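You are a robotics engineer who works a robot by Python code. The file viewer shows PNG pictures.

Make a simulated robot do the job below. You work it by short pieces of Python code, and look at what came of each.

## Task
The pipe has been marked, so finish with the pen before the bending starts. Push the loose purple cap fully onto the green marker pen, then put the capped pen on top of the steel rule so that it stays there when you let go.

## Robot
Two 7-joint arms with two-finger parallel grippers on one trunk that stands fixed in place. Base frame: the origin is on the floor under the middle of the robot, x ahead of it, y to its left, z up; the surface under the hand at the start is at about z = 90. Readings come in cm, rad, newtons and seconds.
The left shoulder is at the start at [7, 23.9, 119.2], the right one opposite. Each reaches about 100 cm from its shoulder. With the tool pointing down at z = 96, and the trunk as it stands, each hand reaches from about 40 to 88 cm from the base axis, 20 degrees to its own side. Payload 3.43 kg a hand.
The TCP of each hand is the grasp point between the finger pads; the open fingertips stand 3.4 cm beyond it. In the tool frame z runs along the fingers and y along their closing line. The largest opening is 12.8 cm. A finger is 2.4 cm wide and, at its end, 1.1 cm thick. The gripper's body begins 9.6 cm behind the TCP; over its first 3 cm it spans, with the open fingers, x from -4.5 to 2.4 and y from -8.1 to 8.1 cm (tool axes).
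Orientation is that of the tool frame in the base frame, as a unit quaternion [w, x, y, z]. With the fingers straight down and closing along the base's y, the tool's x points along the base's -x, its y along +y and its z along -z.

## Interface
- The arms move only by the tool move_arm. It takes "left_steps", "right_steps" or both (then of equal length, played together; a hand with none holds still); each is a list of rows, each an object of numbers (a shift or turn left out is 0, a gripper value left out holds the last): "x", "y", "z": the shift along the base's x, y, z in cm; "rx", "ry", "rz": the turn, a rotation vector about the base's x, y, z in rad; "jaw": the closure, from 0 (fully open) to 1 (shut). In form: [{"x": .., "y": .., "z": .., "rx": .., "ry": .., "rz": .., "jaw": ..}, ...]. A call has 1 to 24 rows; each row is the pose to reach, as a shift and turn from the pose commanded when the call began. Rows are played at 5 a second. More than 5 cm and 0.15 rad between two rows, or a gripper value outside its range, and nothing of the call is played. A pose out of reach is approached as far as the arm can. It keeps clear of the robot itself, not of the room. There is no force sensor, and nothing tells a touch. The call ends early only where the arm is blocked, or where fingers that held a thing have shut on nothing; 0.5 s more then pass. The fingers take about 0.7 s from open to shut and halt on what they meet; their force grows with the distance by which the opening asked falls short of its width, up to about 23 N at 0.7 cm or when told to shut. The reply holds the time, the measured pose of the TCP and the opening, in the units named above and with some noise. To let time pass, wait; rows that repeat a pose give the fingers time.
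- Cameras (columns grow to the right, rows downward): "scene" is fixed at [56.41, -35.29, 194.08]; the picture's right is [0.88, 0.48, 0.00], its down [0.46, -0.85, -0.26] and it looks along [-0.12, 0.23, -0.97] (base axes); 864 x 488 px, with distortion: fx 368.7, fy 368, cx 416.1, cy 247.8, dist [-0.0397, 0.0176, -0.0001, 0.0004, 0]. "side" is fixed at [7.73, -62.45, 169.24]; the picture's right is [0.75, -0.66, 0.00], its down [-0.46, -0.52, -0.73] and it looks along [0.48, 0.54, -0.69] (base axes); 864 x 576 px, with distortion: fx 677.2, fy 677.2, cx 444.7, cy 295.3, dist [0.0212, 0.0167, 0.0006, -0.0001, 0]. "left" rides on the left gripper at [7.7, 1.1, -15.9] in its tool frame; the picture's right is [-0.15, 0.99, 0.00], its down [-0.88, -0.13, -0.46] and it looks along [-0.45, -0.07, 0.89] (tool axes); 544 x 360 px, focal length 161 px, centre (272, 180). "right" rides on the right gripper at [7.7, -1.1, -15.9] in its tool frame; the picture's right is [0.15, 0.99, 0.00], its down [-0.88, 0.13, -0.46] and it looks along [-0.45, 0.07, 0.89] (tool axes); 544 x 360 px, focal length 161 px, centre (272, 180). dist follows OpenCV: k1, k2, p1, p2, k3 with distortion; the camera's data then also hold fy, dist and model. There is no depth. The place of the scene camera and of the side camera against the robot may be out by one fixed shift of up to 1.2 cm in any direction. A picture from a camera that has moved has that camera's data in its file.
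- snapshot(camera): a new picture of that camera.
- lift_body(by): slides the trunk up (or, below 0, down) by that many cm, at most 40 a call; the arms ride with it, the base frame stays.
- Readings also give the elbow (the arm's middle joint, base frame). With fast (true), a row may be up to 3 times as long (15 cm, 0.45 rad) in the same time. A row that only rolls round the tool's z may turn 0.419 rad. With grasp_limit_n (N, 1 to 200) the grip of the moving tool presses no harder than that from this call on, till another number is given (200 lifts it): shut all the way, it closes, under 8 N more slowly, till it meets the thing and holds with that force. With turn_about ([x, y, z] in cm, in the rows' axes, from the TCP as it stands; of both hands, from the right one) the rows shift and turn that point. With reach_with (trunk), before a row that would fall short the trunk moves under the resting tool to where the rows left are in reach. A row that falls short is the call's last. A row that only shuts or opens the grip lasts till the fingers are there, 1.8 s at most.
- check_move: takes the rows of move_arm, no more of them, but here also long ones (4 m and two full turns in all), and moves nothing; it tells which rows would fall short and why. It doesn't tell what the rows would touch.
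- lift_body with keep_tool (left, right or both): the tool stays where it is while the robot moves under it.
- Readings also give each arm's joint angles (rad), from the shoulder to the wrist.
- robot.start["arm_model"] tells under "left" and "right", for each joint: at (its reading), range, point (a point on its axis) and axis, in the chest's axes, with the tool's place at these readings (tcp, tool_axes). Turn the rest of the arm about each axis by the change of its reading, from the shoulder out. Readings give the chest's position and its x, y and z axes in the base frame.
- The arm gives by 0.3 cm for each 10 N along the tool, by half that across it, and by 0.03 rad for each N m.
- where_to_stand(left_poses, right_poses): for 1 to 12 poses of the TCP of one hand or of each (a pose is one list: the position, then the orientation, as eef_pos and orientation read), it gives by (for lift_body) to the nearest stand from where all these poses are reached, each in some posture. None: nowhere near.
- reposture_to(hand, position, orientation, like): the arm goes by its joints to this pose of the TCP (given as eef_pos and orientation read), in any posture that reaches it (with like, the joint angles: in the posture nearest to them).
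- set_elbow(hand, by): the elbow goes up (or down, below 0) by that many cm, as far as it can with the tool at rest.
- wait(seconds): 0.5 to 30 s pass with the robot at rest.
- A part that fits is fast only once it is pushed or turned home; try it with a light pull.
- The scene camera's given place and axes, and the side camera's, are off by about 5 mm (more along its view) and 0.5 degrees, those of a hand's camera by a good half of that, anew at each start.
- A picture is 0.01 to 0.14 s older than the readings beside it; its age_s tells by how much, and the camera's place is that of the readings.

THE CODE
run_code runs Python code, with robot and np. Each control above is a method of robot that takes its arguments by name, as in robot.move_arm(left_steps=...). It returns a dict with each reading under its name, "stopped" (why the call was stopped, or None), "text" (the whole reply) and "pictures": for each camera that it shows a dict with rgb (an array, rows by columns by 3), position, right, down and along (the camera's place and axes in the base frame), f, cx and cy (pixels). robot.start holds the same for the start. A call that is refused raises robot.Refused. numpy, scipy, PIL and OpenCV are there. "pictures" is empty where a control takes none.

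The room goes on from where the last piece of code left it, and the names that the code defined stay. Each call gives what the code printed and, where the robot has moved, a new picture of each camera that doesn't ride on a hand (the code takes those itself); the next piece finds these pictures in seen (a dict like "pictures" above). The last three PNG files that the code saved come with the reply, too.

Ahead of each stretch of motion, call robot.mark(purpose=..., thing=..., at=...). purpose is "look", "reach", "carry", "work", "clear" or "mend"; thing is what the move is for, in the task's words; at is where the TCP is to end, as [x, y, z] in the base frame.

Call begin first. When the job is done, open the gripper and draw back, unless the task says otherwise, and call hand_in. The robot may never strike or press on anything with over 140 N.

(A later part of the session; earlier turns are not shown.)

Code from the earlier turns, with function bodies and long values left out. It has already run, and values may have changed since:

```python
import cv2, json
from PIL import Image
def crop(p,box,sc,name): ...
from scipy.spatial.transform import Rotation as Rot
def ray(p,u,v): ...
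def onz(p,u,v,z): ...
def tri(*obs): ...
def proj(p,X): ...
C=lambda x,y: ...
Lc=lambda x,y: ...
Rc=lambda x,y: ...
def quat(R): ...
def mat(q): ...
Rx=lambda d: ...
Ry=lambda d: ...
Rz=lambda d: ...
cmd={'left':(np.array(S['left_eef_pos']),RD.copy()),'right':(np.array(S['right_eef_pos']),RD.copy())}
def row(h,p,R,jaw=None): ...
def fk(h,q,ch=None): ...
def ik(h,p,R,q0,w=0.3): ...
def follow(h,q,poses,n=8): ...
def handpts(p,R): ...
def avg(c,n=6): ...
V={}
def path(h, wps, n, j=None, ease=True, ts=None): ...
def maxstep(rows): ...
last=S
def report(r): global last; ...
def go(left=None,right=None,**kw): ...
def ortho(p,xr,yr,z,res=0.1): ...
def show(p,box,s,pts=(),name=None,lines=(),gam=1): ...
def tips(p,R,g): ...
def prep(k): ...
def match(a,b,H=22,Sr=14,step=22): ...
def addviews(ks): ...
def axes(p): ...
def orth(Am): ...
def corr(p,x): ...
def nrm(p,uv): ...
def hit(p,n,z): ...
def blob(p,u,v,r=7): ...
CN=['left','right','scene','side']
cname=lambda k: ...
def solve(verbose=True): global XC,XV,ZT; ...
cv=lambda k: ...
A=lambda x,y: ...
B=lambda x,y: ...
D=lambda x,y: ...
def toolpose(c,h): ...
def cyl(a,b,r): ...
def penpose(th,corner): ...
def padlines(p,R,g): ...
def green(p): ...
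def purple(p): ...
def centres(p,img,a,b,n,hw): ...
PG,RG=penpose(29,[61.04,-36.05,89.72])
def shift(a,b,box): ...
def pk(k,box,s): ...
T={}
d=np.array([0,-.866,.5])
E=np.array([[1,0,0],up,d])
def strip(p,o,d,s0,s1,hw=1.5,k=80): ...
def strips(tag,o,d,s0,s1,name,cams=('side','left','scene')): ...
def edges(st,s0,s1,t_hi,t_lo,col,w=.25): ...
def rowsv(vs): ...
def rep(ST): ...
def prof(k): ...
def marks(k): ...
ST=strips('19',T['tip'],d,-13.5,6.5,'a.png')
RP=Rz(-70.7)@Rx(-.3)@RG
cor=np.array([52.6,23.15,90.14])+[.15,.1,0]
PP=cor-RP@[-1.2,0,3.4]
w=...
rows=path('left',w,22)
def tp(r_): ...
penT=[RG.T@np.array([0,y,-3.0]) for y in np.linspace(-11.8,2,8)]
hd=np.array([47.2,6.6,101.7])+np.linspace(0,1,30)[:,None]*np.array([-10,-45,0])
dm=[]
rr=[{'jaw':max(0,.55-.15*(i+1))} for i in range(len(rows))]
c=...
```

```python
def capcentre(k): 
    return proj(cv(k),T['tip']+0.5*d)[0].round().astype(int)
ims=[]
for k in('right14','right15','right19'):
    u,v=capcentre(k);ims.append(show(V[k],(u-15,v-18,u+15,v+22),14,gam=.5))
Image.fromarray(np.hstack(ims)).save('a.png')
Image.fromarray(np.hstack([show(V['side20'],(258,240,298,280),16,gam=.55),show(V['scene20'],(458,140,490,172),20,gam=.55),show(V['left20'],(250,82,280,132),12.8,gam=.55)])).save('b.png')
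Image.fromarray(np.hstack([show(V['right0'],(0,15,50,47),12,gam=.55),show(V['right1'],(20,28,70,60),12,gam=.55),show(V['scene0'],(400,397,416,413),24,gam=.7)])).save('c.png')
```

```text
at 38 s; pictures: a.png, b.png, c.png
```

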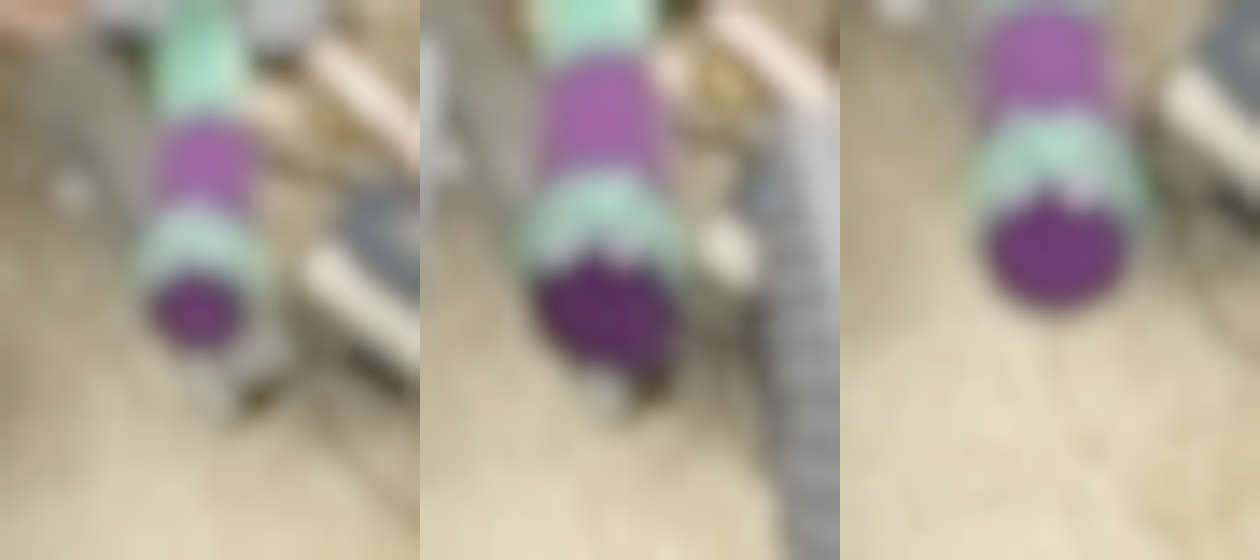

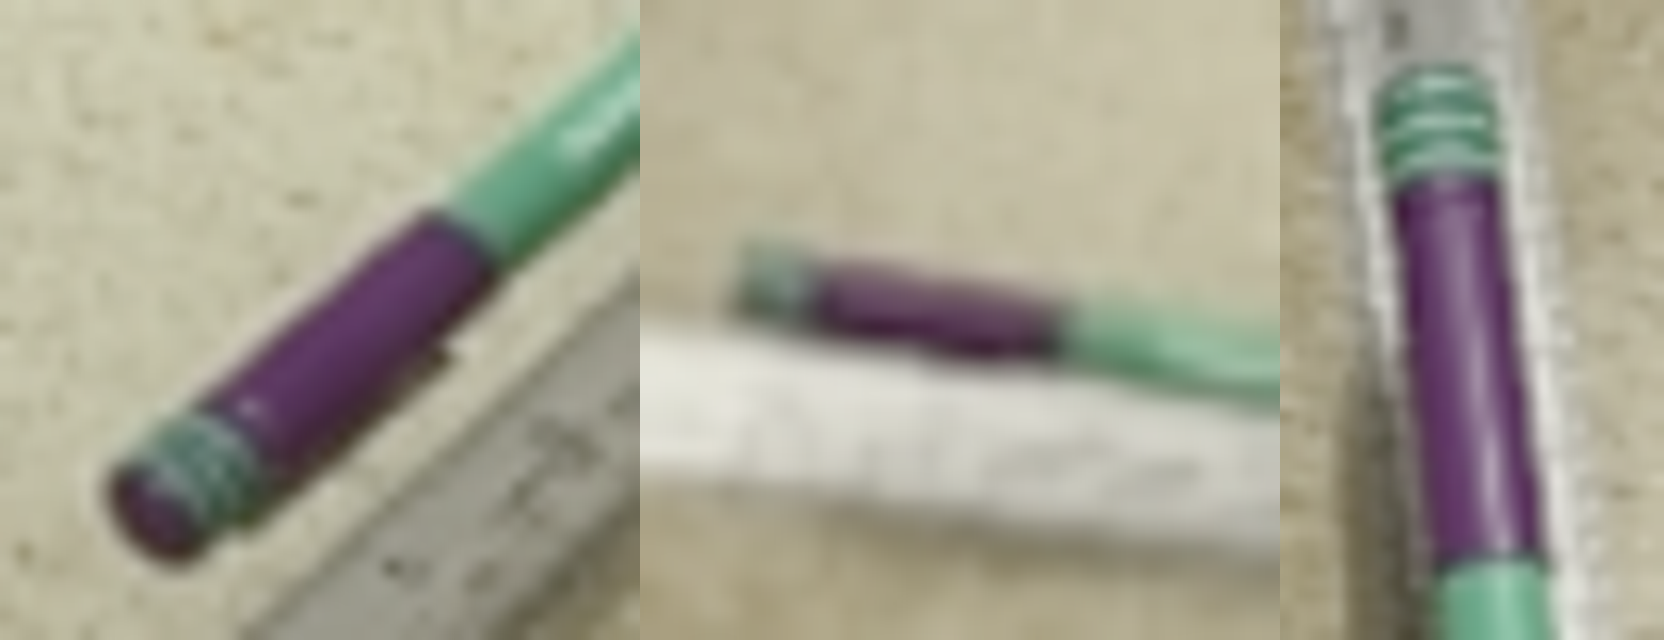

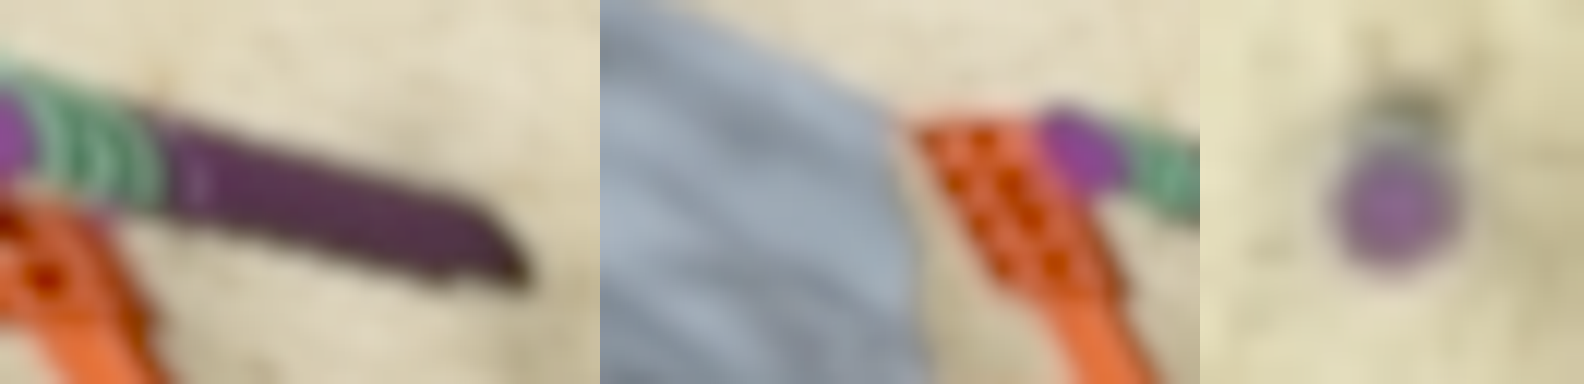

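```python
c=cv('left20');s_=cv('side20');k_=cv('scene20')
a=np.radians(19.3);e1=np.array([np.cos(a),np.sin(a),0]);e2=np.array([-np.sin(a),np.cos(a),0]);O=np.array([52.6,23.15,ZT]);F=np.array([e1,e2,[0,0,1]])
def rstrip(p,z,s0=-21,s1=11,hw=2.5,k=50):
    s=np.arange(s0,s1,1/k);t=np.arange(hw,-hw-1e-6,-1/k)
    X=O+[0,0,z]+s[None,:,None]*e1+t[:,None,None]*e2;uv=proj(p,X.reshape(-1,3)).reshape(len(t),len(s),2).astype(np.float32)
    im=cv2.remap(p['f32'],uv[...,0],uv[...,1],cv2.INTER_CUBIC).clip(0,255)
    o=(255*(im/255)**.7).astype(np.uint8)
    for tt in(-1.25,0,1.25):o[int(round((hw-tt)*k)),::8]=(255,0,0)
    for x in range(s0,s1):cv2.putText(o,str(x),(int((x-s0)*k),14),0,.4,(255,0,0))
    return (im,s,t,None),o
A1,o1=rstrip(c,.1);A2,o2=rstrip(c,3.4);A3,o3=rstrip(s_,.1);A4,o4=rstrip(s_,3.4)
Image.fromarray(np.vstack([o1,o2,o3,o4])).save('a.png')
print('rule L');
for s0 in(-19.5,-17,-15,-13,-8,-5):print(edges(A1,s0,s0+1.5,1.25,-1.25,'p',.4))
for n,A_ in(('L',A2),('S',A4)):
    print(n)
    for s0 in(-10,-7):print(edges(A_,s0,s0+.6,.7 if n=='L' else .9,-.6 if n=='L' else -.9,'p',.5))
    for s0 in(-5.5,-4.5,-3.5):print(edges(A_,s0,s0+1,.65 if n=='L' else .8,-.5 if n=='L' else -.7,'g',.45))
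```

```text
rule L
[-18.75   1.18  -1.52  -0.17   2.7 ]
[-16.25   1.18  -0.86   0.16   2.04]
[-14.25   1.2   -1.12   0.04   2.32]
[-12.25   1.1   -0.86   0.12   1.96]
[-7.25  0.96 -0.86  0.05  1.82]
[-4.25  0.92 -0.86  0.03  1.78]
L
[-9.7   0.7  -0.54  0.08  1.24]
[-6.7   0.68 -0.1   0.29  0.78]
[-5.    0.58 -0.48  0.05  1.06]
[-4.    0.56 -0.2   0.18  0.76]
[-3.    0.54 -0.16  0.19  0.7 ]
S
[-9.7   1.18 -0.84  0.17  2.02]
[-6.7   1.06 -0.6   0.23  1.66]
[-5.    0.92 -0.38  0.27  1.3 ]
[-4.    0.94 -0.48  0.23  1.42]
[-3.    0.94 -0.48  0.23  1.42]
at 38 s; pictures: a.png
```

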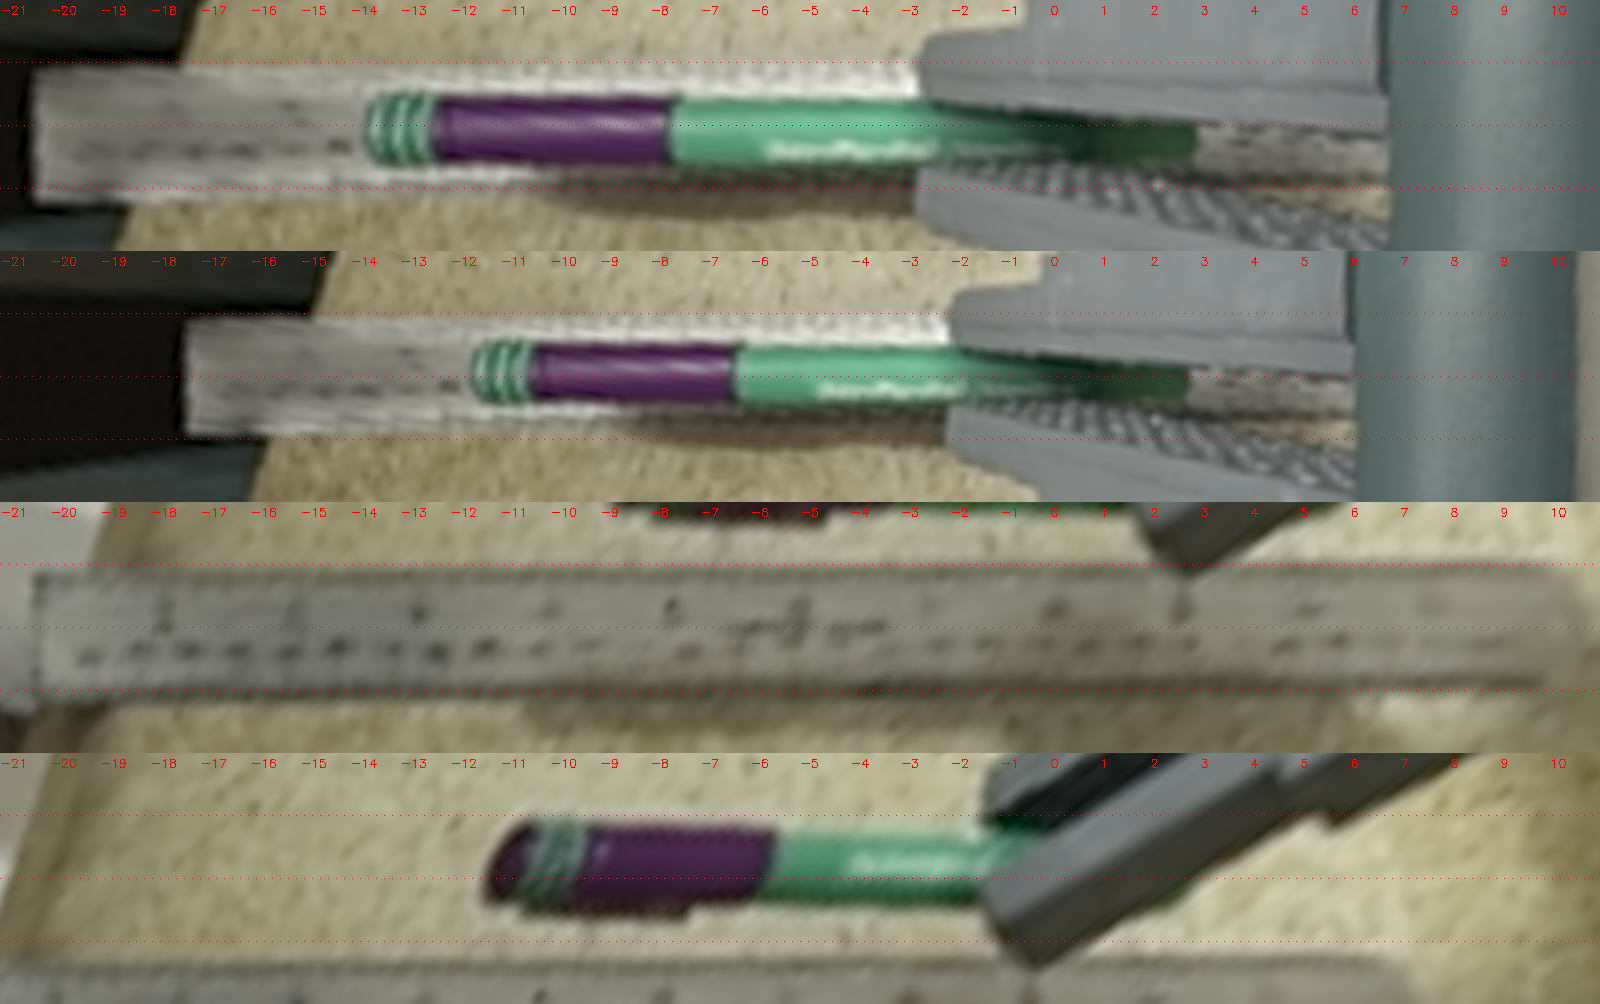

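```python
c0=cmd['left'][0]+RP@[-1.2,0,3.4]
RP2=Rot.from_rotvec(np.array([0,0,.06])+.014*e2-.008*e1).as_matrix()@RP
c1=c0-.15*e2-[0,0,2.66]
PP2=c1-RP2@[-1.2,0,3.4]
rows=[row('left',PP2+[0,0,h]+(cmd['left'][0]-PP2-[0,0,2.66])*(1-f),Rot.from_rotvec(f*Rot.from_matrix(RP2@RP.T).as_rotvec()).as_matrix()@RP) for h,f in((2.0,.4),(1.2,.85),(.55,1),(.2,1),(0,1))]
ax0=last['chest axes']
go(left=rows);print(ax0[2],last['chest axes'][2])
for c in('left','side','scene'):V[c+'21']=avg(c,5)
addviews(['left21']);solve(False)
for k in('left7','left20','left21'):
    pt,Rt=toolpose(cv(k),'left');print(k,'corner',pt+Rt@[-1.2,0,3.4])
O[2]=ZT
A1,o1=rstrip(cv('left21'),.1);A2,o2=rstrip(cv('left21'),.8);A3,o3=rstrip(cv('side21'),.8)
Image.fromarray(np.vstack([o1,o2,o3])).save('a.png');show(cv('side21'),(240,215,340,305),10,[],'b.png',gam=.7)
print(marks('20'),marks('21'))
```

```text
stopped None clock 39.0 chest [0.42, -0.1, 127.29]
left [53.19, 23.36, 93.65] err [-0.215 -0.031  0.127] [0.004 0.003 0.002] gap 1.01 elbow [38.94, 51.12, 118.13] [1.283, 0.759, -1.471, 1.602, -1.283, 1.648, -1.906]
right [56.9, -46.61, 112.22] err [-0.09   0.132 -0.056] [ 0.004  0.004 -0.001] gap 12.78 elbow [22.72, -63.94, 124.55] [1.346, 1.264, -1.332, 1.274, -0.593, 1.571, -1.566]
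[0.0039, -0.001, 1.0] [0.0037, -0.001, 1.0]
left7 corner [ 60.789 -36.286  90.073]
left20 corner [52.649 23.291 92.866]
left21 corner [52.66  23.129 90.209]
[ 95.1 125.2  30.1] [ 95.1 125.1  30. ]
at 39 s; pictures: scene, side, a.png, b.png
```

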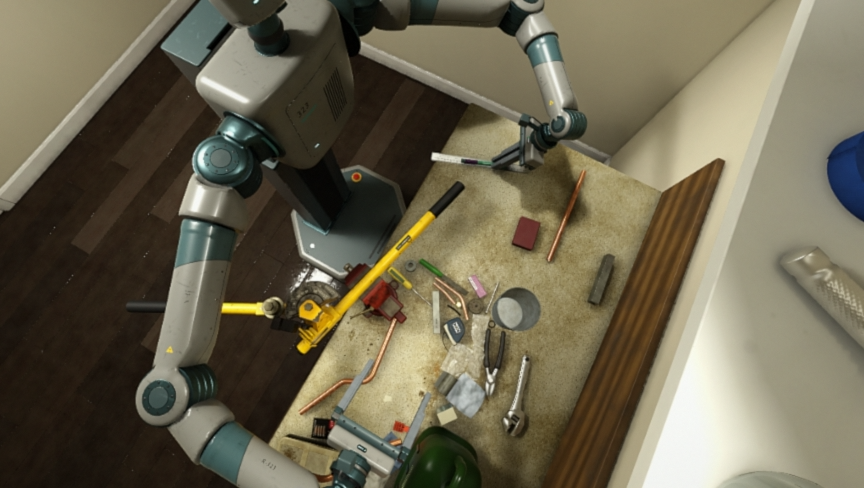

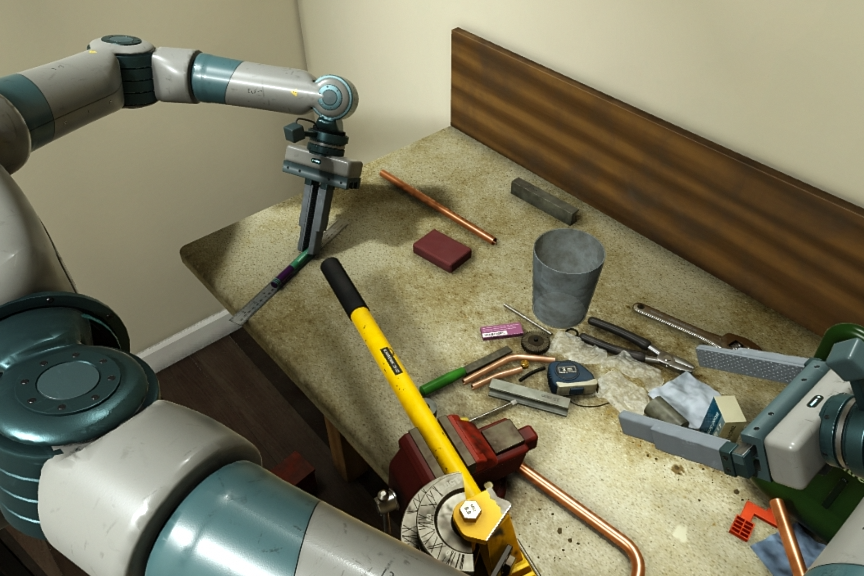

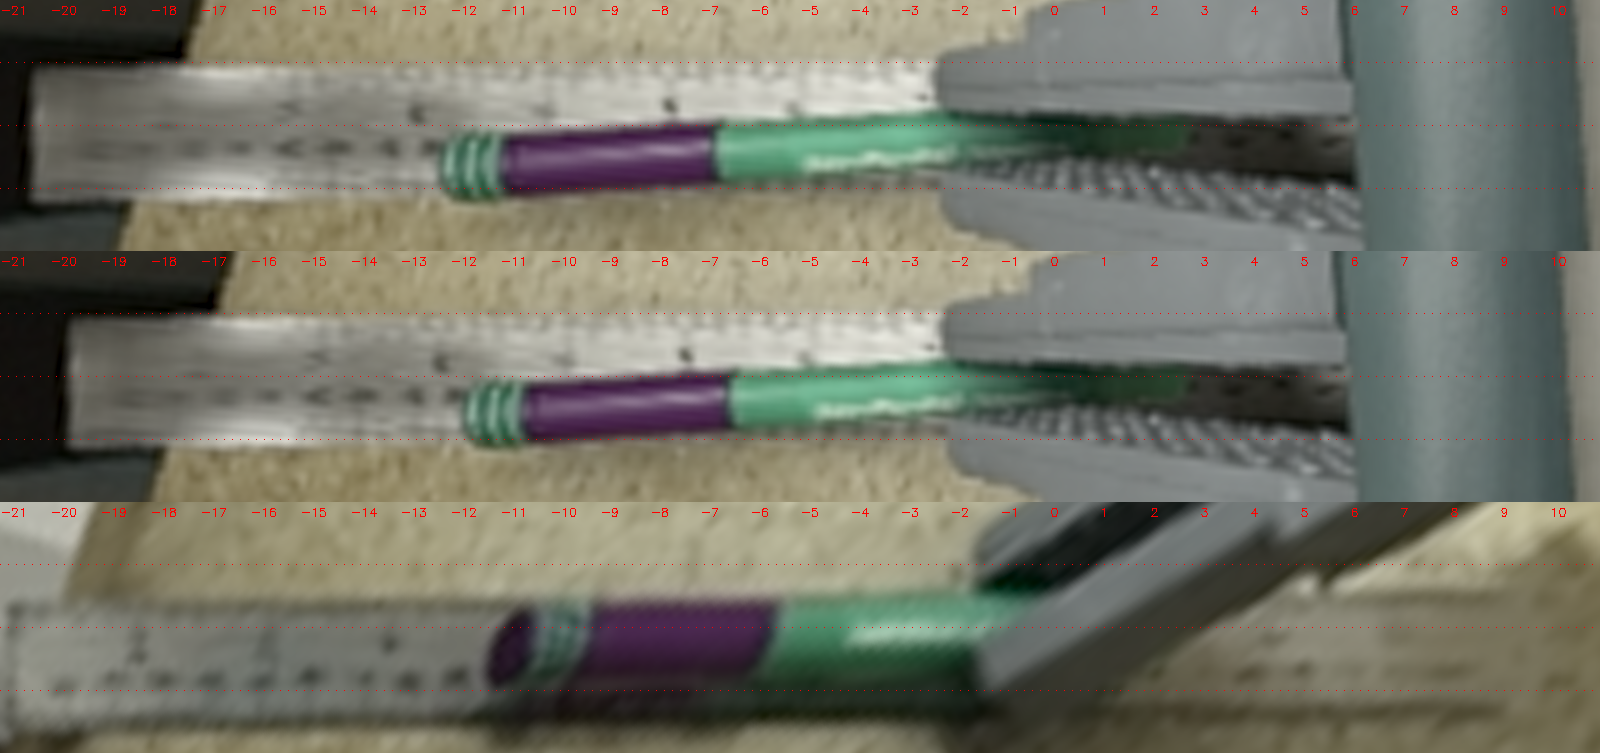

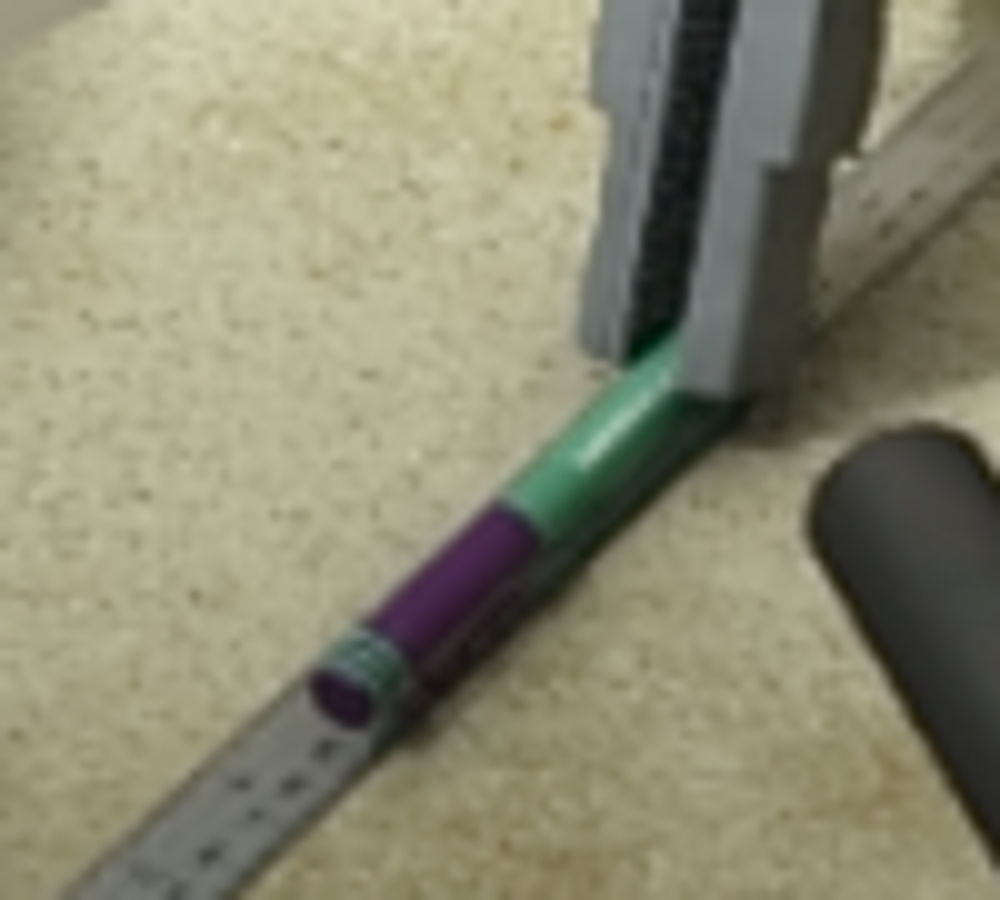

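```python
go(left=[{'z':-.18}]);print(last['chest axes'][2])
for c in('left','side'):V[c+'22']=avg(c,5)
addviews(['left22']);solve(False)
for k in('left7','left21','left22'):
    pt,Rt=toolpose(cv(k),'left');print(k,'corner',pt+Rt@[-1.2,0,3.4])
print('hand',shift(V['side21'],V['side22'],(288,150,355,180)),'cap',shift(V['side21'],V['side22'],(270,264,296,288)),'shoulder',shift(V['side21'],V['side22'],(10,340,130,430)),shift(V['side20'],V['side21'],(10,340,130,430)))
print(marks('21'),marks('22'))
show(cv('side22'),(240,215,340,305),10,[],'b.png',padlines(pt,Rt,1.01),gam=.7)
```

```text
stopped None clock 39.4 chest [0.38, -0.1, 127.29]
left [53.19, 23.35, 93.64] err [-0.215 -0.041  0.297] [0.006 0.003 0.001] gap 1.01 elbow [38.94, 51.12, 118.13] [1.283, 0.759, -1.471, 1.602, -1.286, 1.646, -1.904]
right [56.87, -46.6, 112.24] err [-0.12   0.142 -0.036] [0.005 0.003 0.   ] gap 12.78 elbow [22.72, -63.94, 124.55] [1.346, 1.264, -1.332, 1.274, -0.593, 1.571, -1.566]
[0.0034, -0.0011, 1.0]
left7 corner [ 60.784 -36.289  90.057]
left21 corner [52.626 23.138 90.193]
left22 corner [52.63  23.131 90.169]
hand (array([-0.201,  0.166], dtype=float32), 0.995) cap (array([-0.007,  0.085], dtype=float32), 0.999) shoulder (array([-0.725,  0.262], dtype=float32), 0.992) (array([-0.499, -0.55 ], dtype=float32), 0.988)
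[ 95.1 125.1  30. ] [ 95.1 125.1  30. ]
at 39 s; pictures: scene, side, b.png
```

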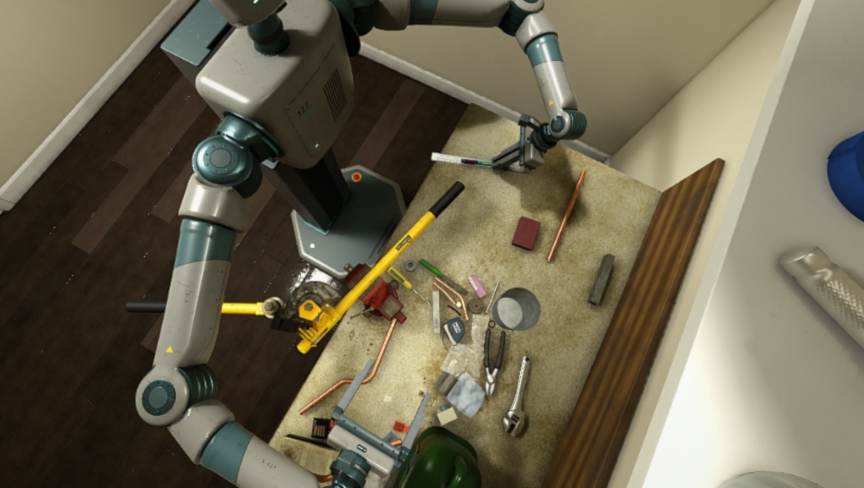

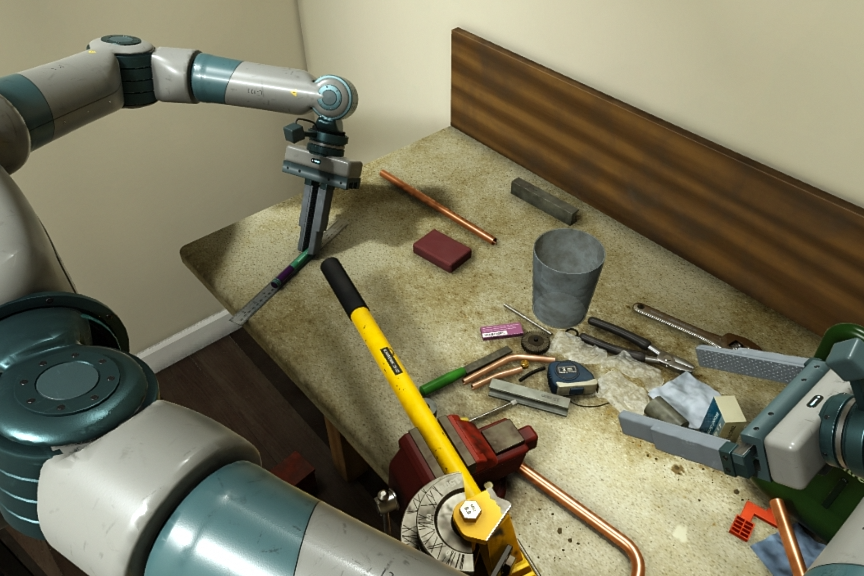

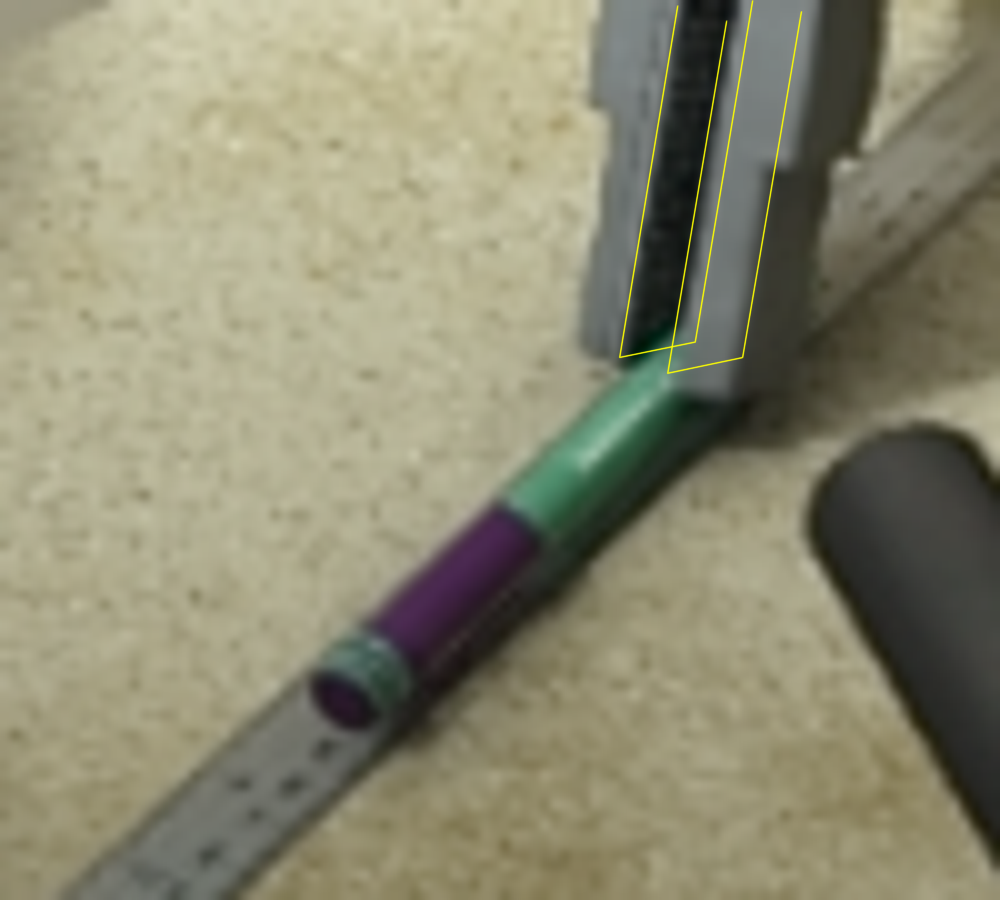

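```python
robot.mark(purpose='clear',thing='capped pen',at=[float(a) for a in cmd['left'][0]+[0,0,.17]])
go(left=[{'z':.17},{'z':.17,'jaw':.893}]);print(last['chest axes'][2])
for c in('left','side'):V[c+'23']=avg(c,5)
addviews(['left23']);solve(False)
A1,o1=rstrip(cv('left22'),.5);A2,o2=rstrip(cv('left23'),.5);A3,o3=rstrip(cv('side23'),.8)
Image.fromarray(np.vstack([o1,o2,o3])).save('a.png');show(cv('side23'),(240,215,340,305),10,[],'b.png',gam=.7)
```

```text
stopped None clock 40.1 chest [0.43, -0.11, 127.27]
left [53.17, 23.37, 93.61] err [-0.235 -0.021  0.097] [ 0.007 -0.001  0.004] gap 1.4 elbow [38.94, 51.12, 118.13] [1.283, 0.761, -1.471, 1.607, -1.288, 1.646, -1.901]
right [56.91, -46.61, 112.21] err [-0.08   0.132 -0.066] [ 0.002  0.004 -0.001] gap 12.78 elbow [22.72, -63.94, 124.55] [1.346, 1.264, -1.332, 1.274, -0.593, 1.571, -1.566]
[0.0038, -0.0011, 1.0]
at 40 s; pictures: scene, side, a.png, b.png
```

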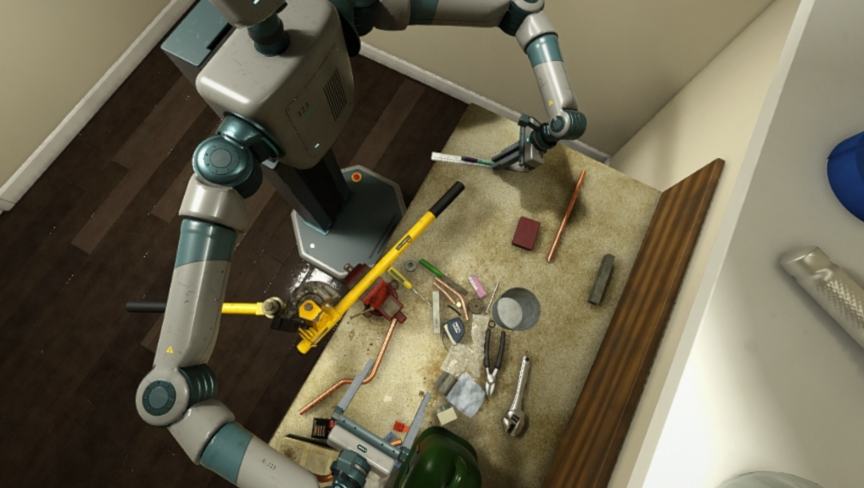

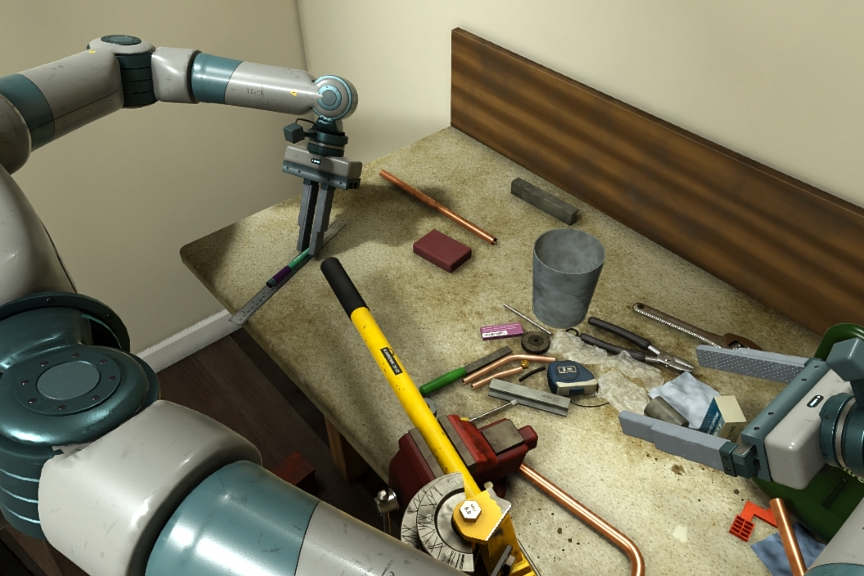

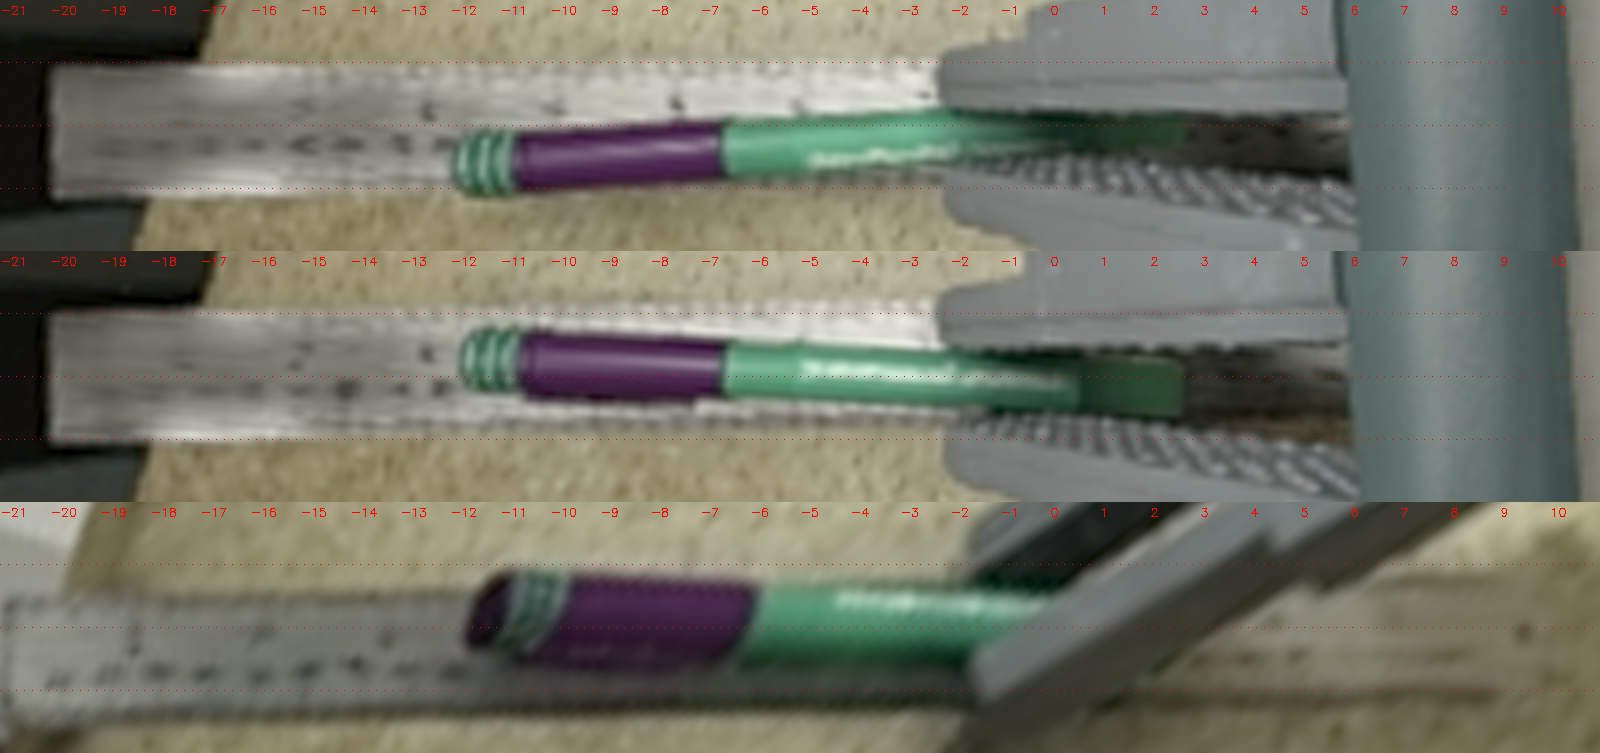

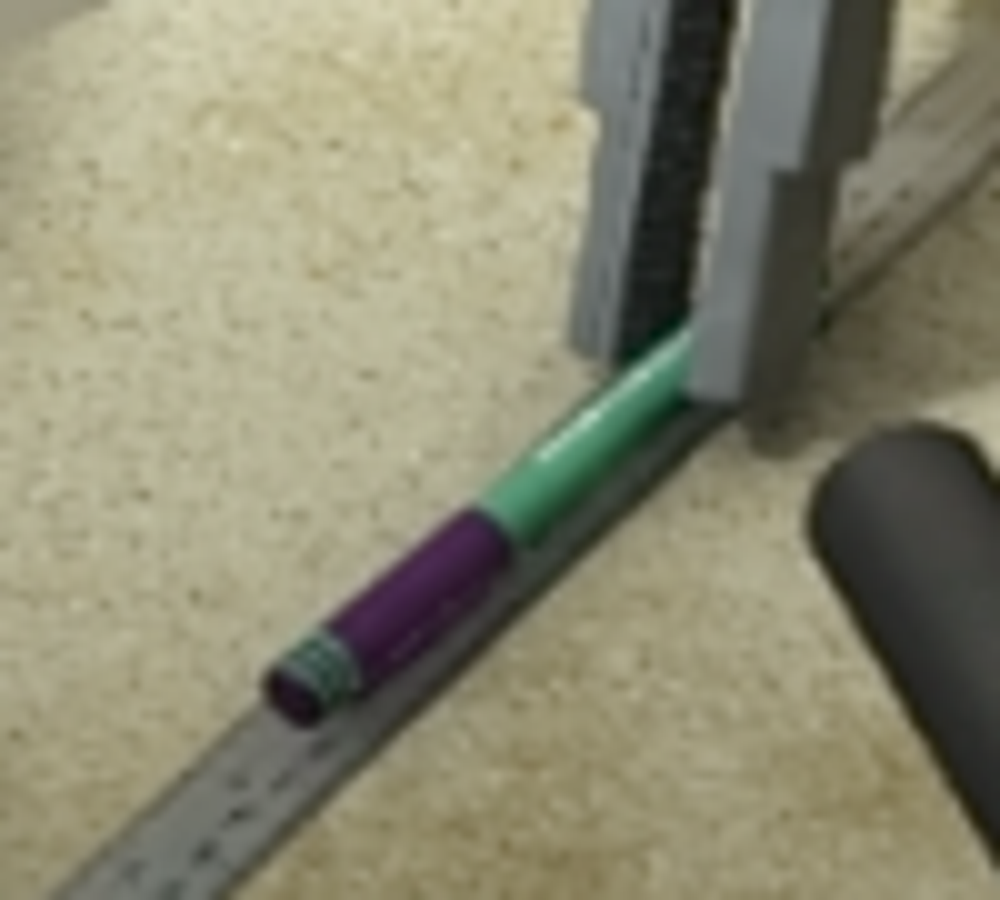

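```python
V['left24']=avg('left',4)
sh=shift(V['left23'],V['left24'],(256,86,282,135));print(sh)
if np.abs(sh[0]).max()<.4:
    rows=rowsv([np.array([0,0,z])+e1*b for z,b in((.15,0),(.3,0),(.5,0),(1,.1),(3,.7),(6,1.7),(9,2.7),(11,3.4),(12,3.7))])
    for r_,j in zip(rows,(.893,.85,.77,.65,.5,.3,.1,0,0)):r_['jaw']=j
    c=robot.check_move(left_steps=rows)['text'];print(c)
    robot.mark(purpose='clear',thing='capped pen',at=[float(a) for a in cmd['left'][0]+[0,0,12]+3.7*e1])
    go(left=rows)
    for c in('left','side','scene'):V[c+'25']=avg(c,6)
    addviews(['left25']);solve(False)
    A1,o1=rstrip(cv('left25'),.5);A2,o2=rstrip(cv('scene25'),.5);A3,o3=rstrip(cv('side25'),.5)
    Image.fromarray(np.vstack([o1,o2,o3])).save('a.png');show(cv('side25'),(225,205,365,330),8,[],'b.png',gam=.7)
```

```text
(array([-0.001,  0.01 ], dtype=float32), 1.0)
every row is in reach
stopped None clock 43.1 chest [0.44, -0.1, 127.28]
left [56.77, 24.62, 105.49] err [-0.127  0.006 -0.023] [0.003 0.001 0.005] gap 12.81 elbow [40.54, 50.2, 124.21] [1.477, 0.742, -1.443, 1.52, -1.148, 1.813, -1.894]
right [56.9, -46.6, 112.22] err [-0.09   0.142 -0.056] [ 0.002  0.004 -0.001] gap 12.78 elbow [22.43, -63.62, 124.44] [1.346, 1.264, -1.33, 1.276, -0.593, 1.571, -1.566]
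at 43 s; pictures: scene, side, a.png, b.png
```

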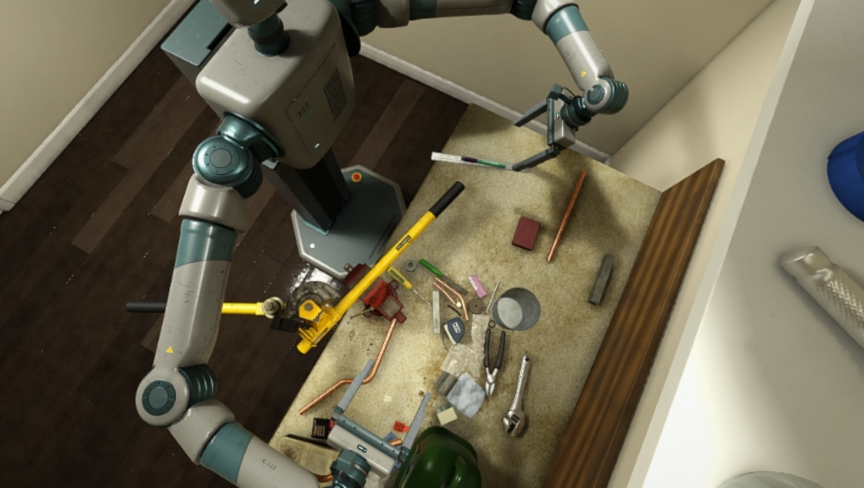

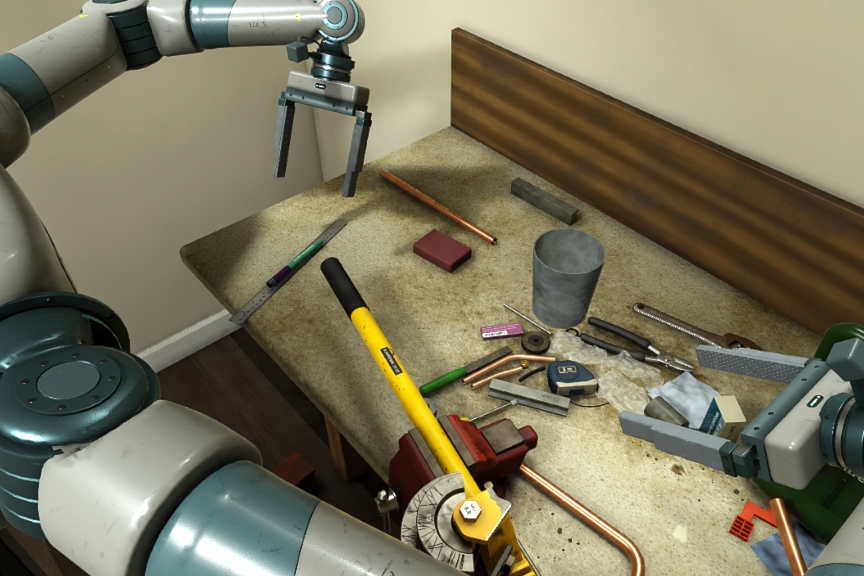

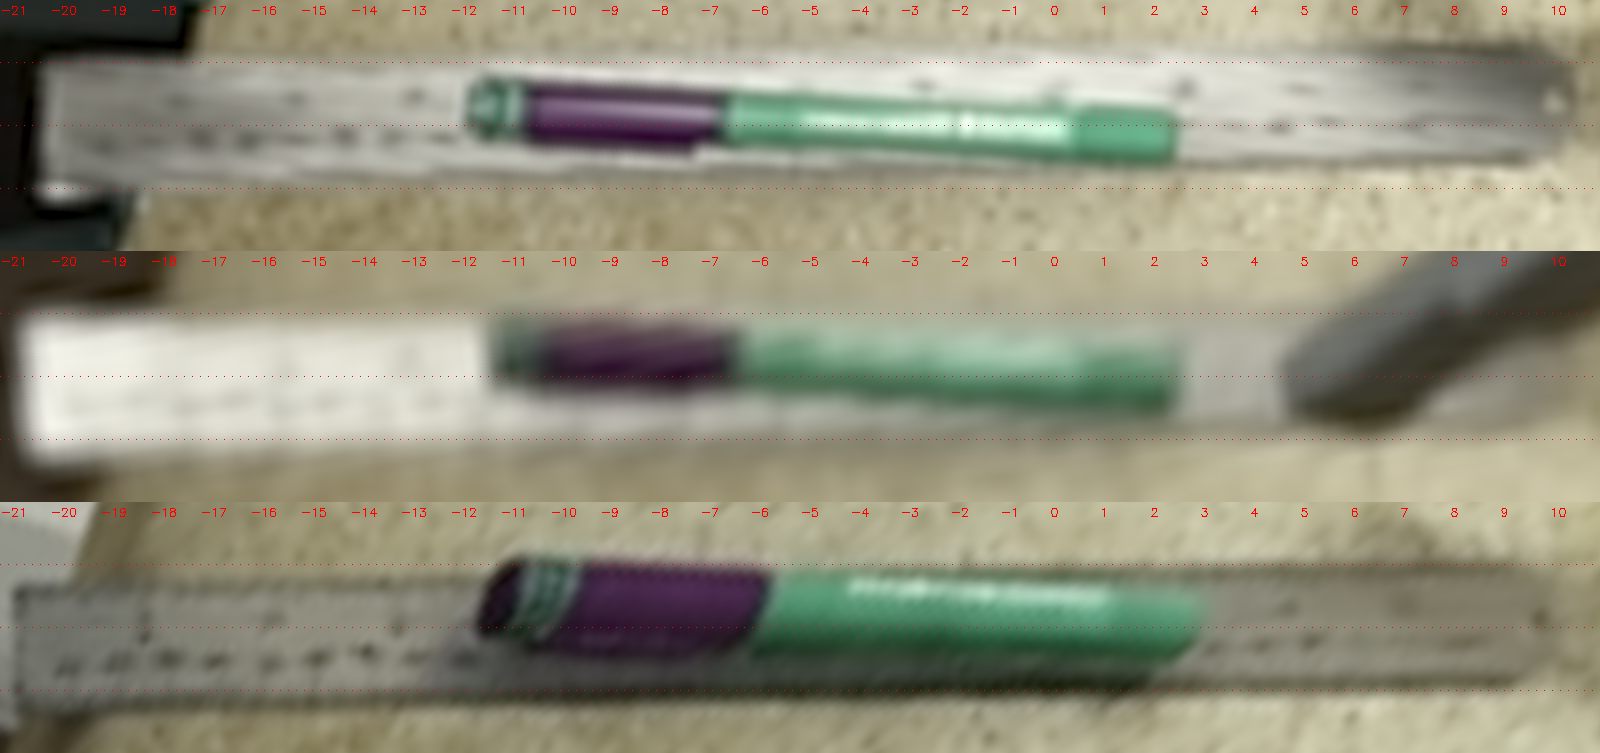

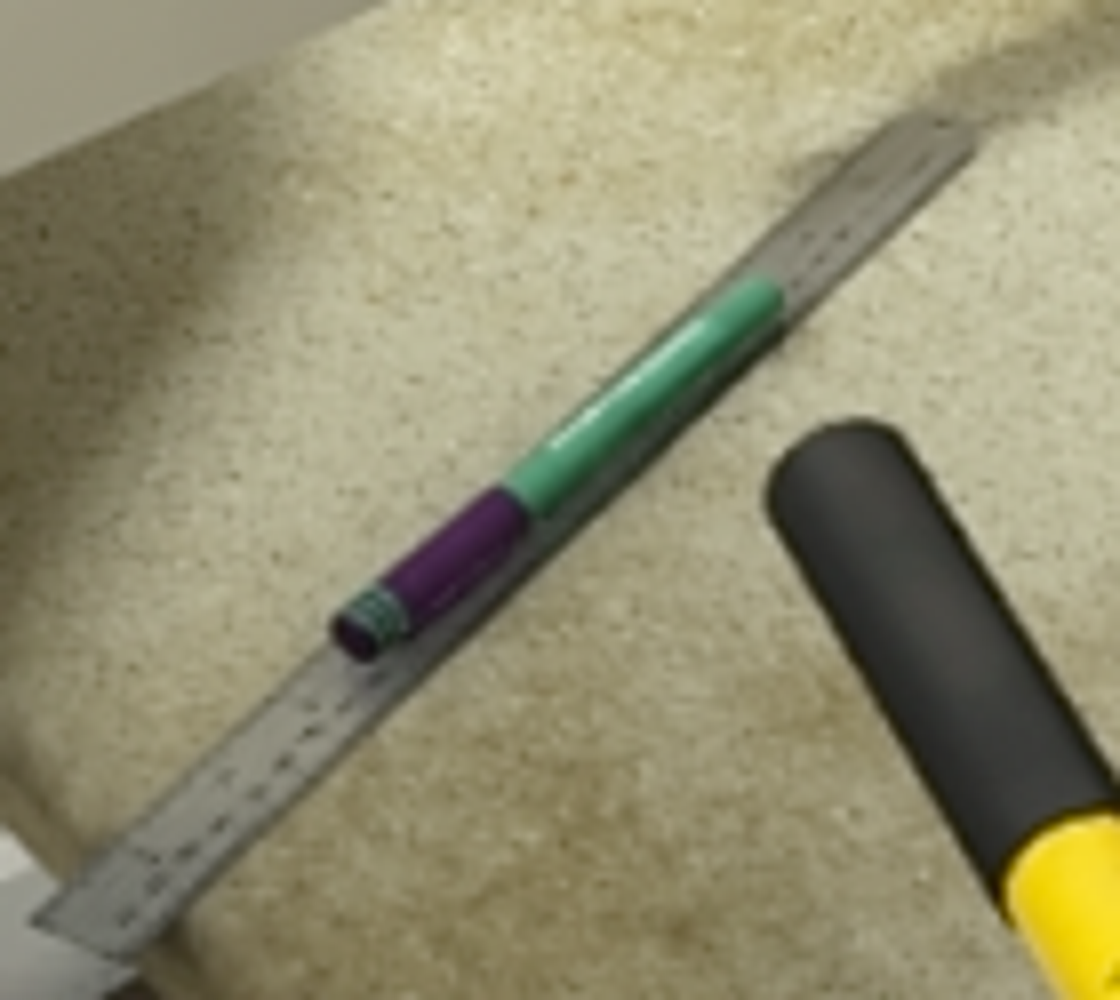

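```python
robot.wait(seconds=2)
for c in('left','side','scene'):V[c+'26']=avg(c,6)
print(shift(V['side25'],V['side26'],(262,235,330,292)))
u,v=proj(cv('left25'),O-4.5*e1)[0].astype(int)
show(V['left26'],(u-30,v-48,u+30,v+48),10,name='a.png',gam=.7)
Image.fromarray(np.hstack([show(V[k],(250,130,660,488),2) for k in('scene0','scene26')])).save('b.png')
```

```text
(array([0.002, 0.003], dtype=float32), 1.0)
at 45 s; pictures: scene, side, a.png, b.png
```

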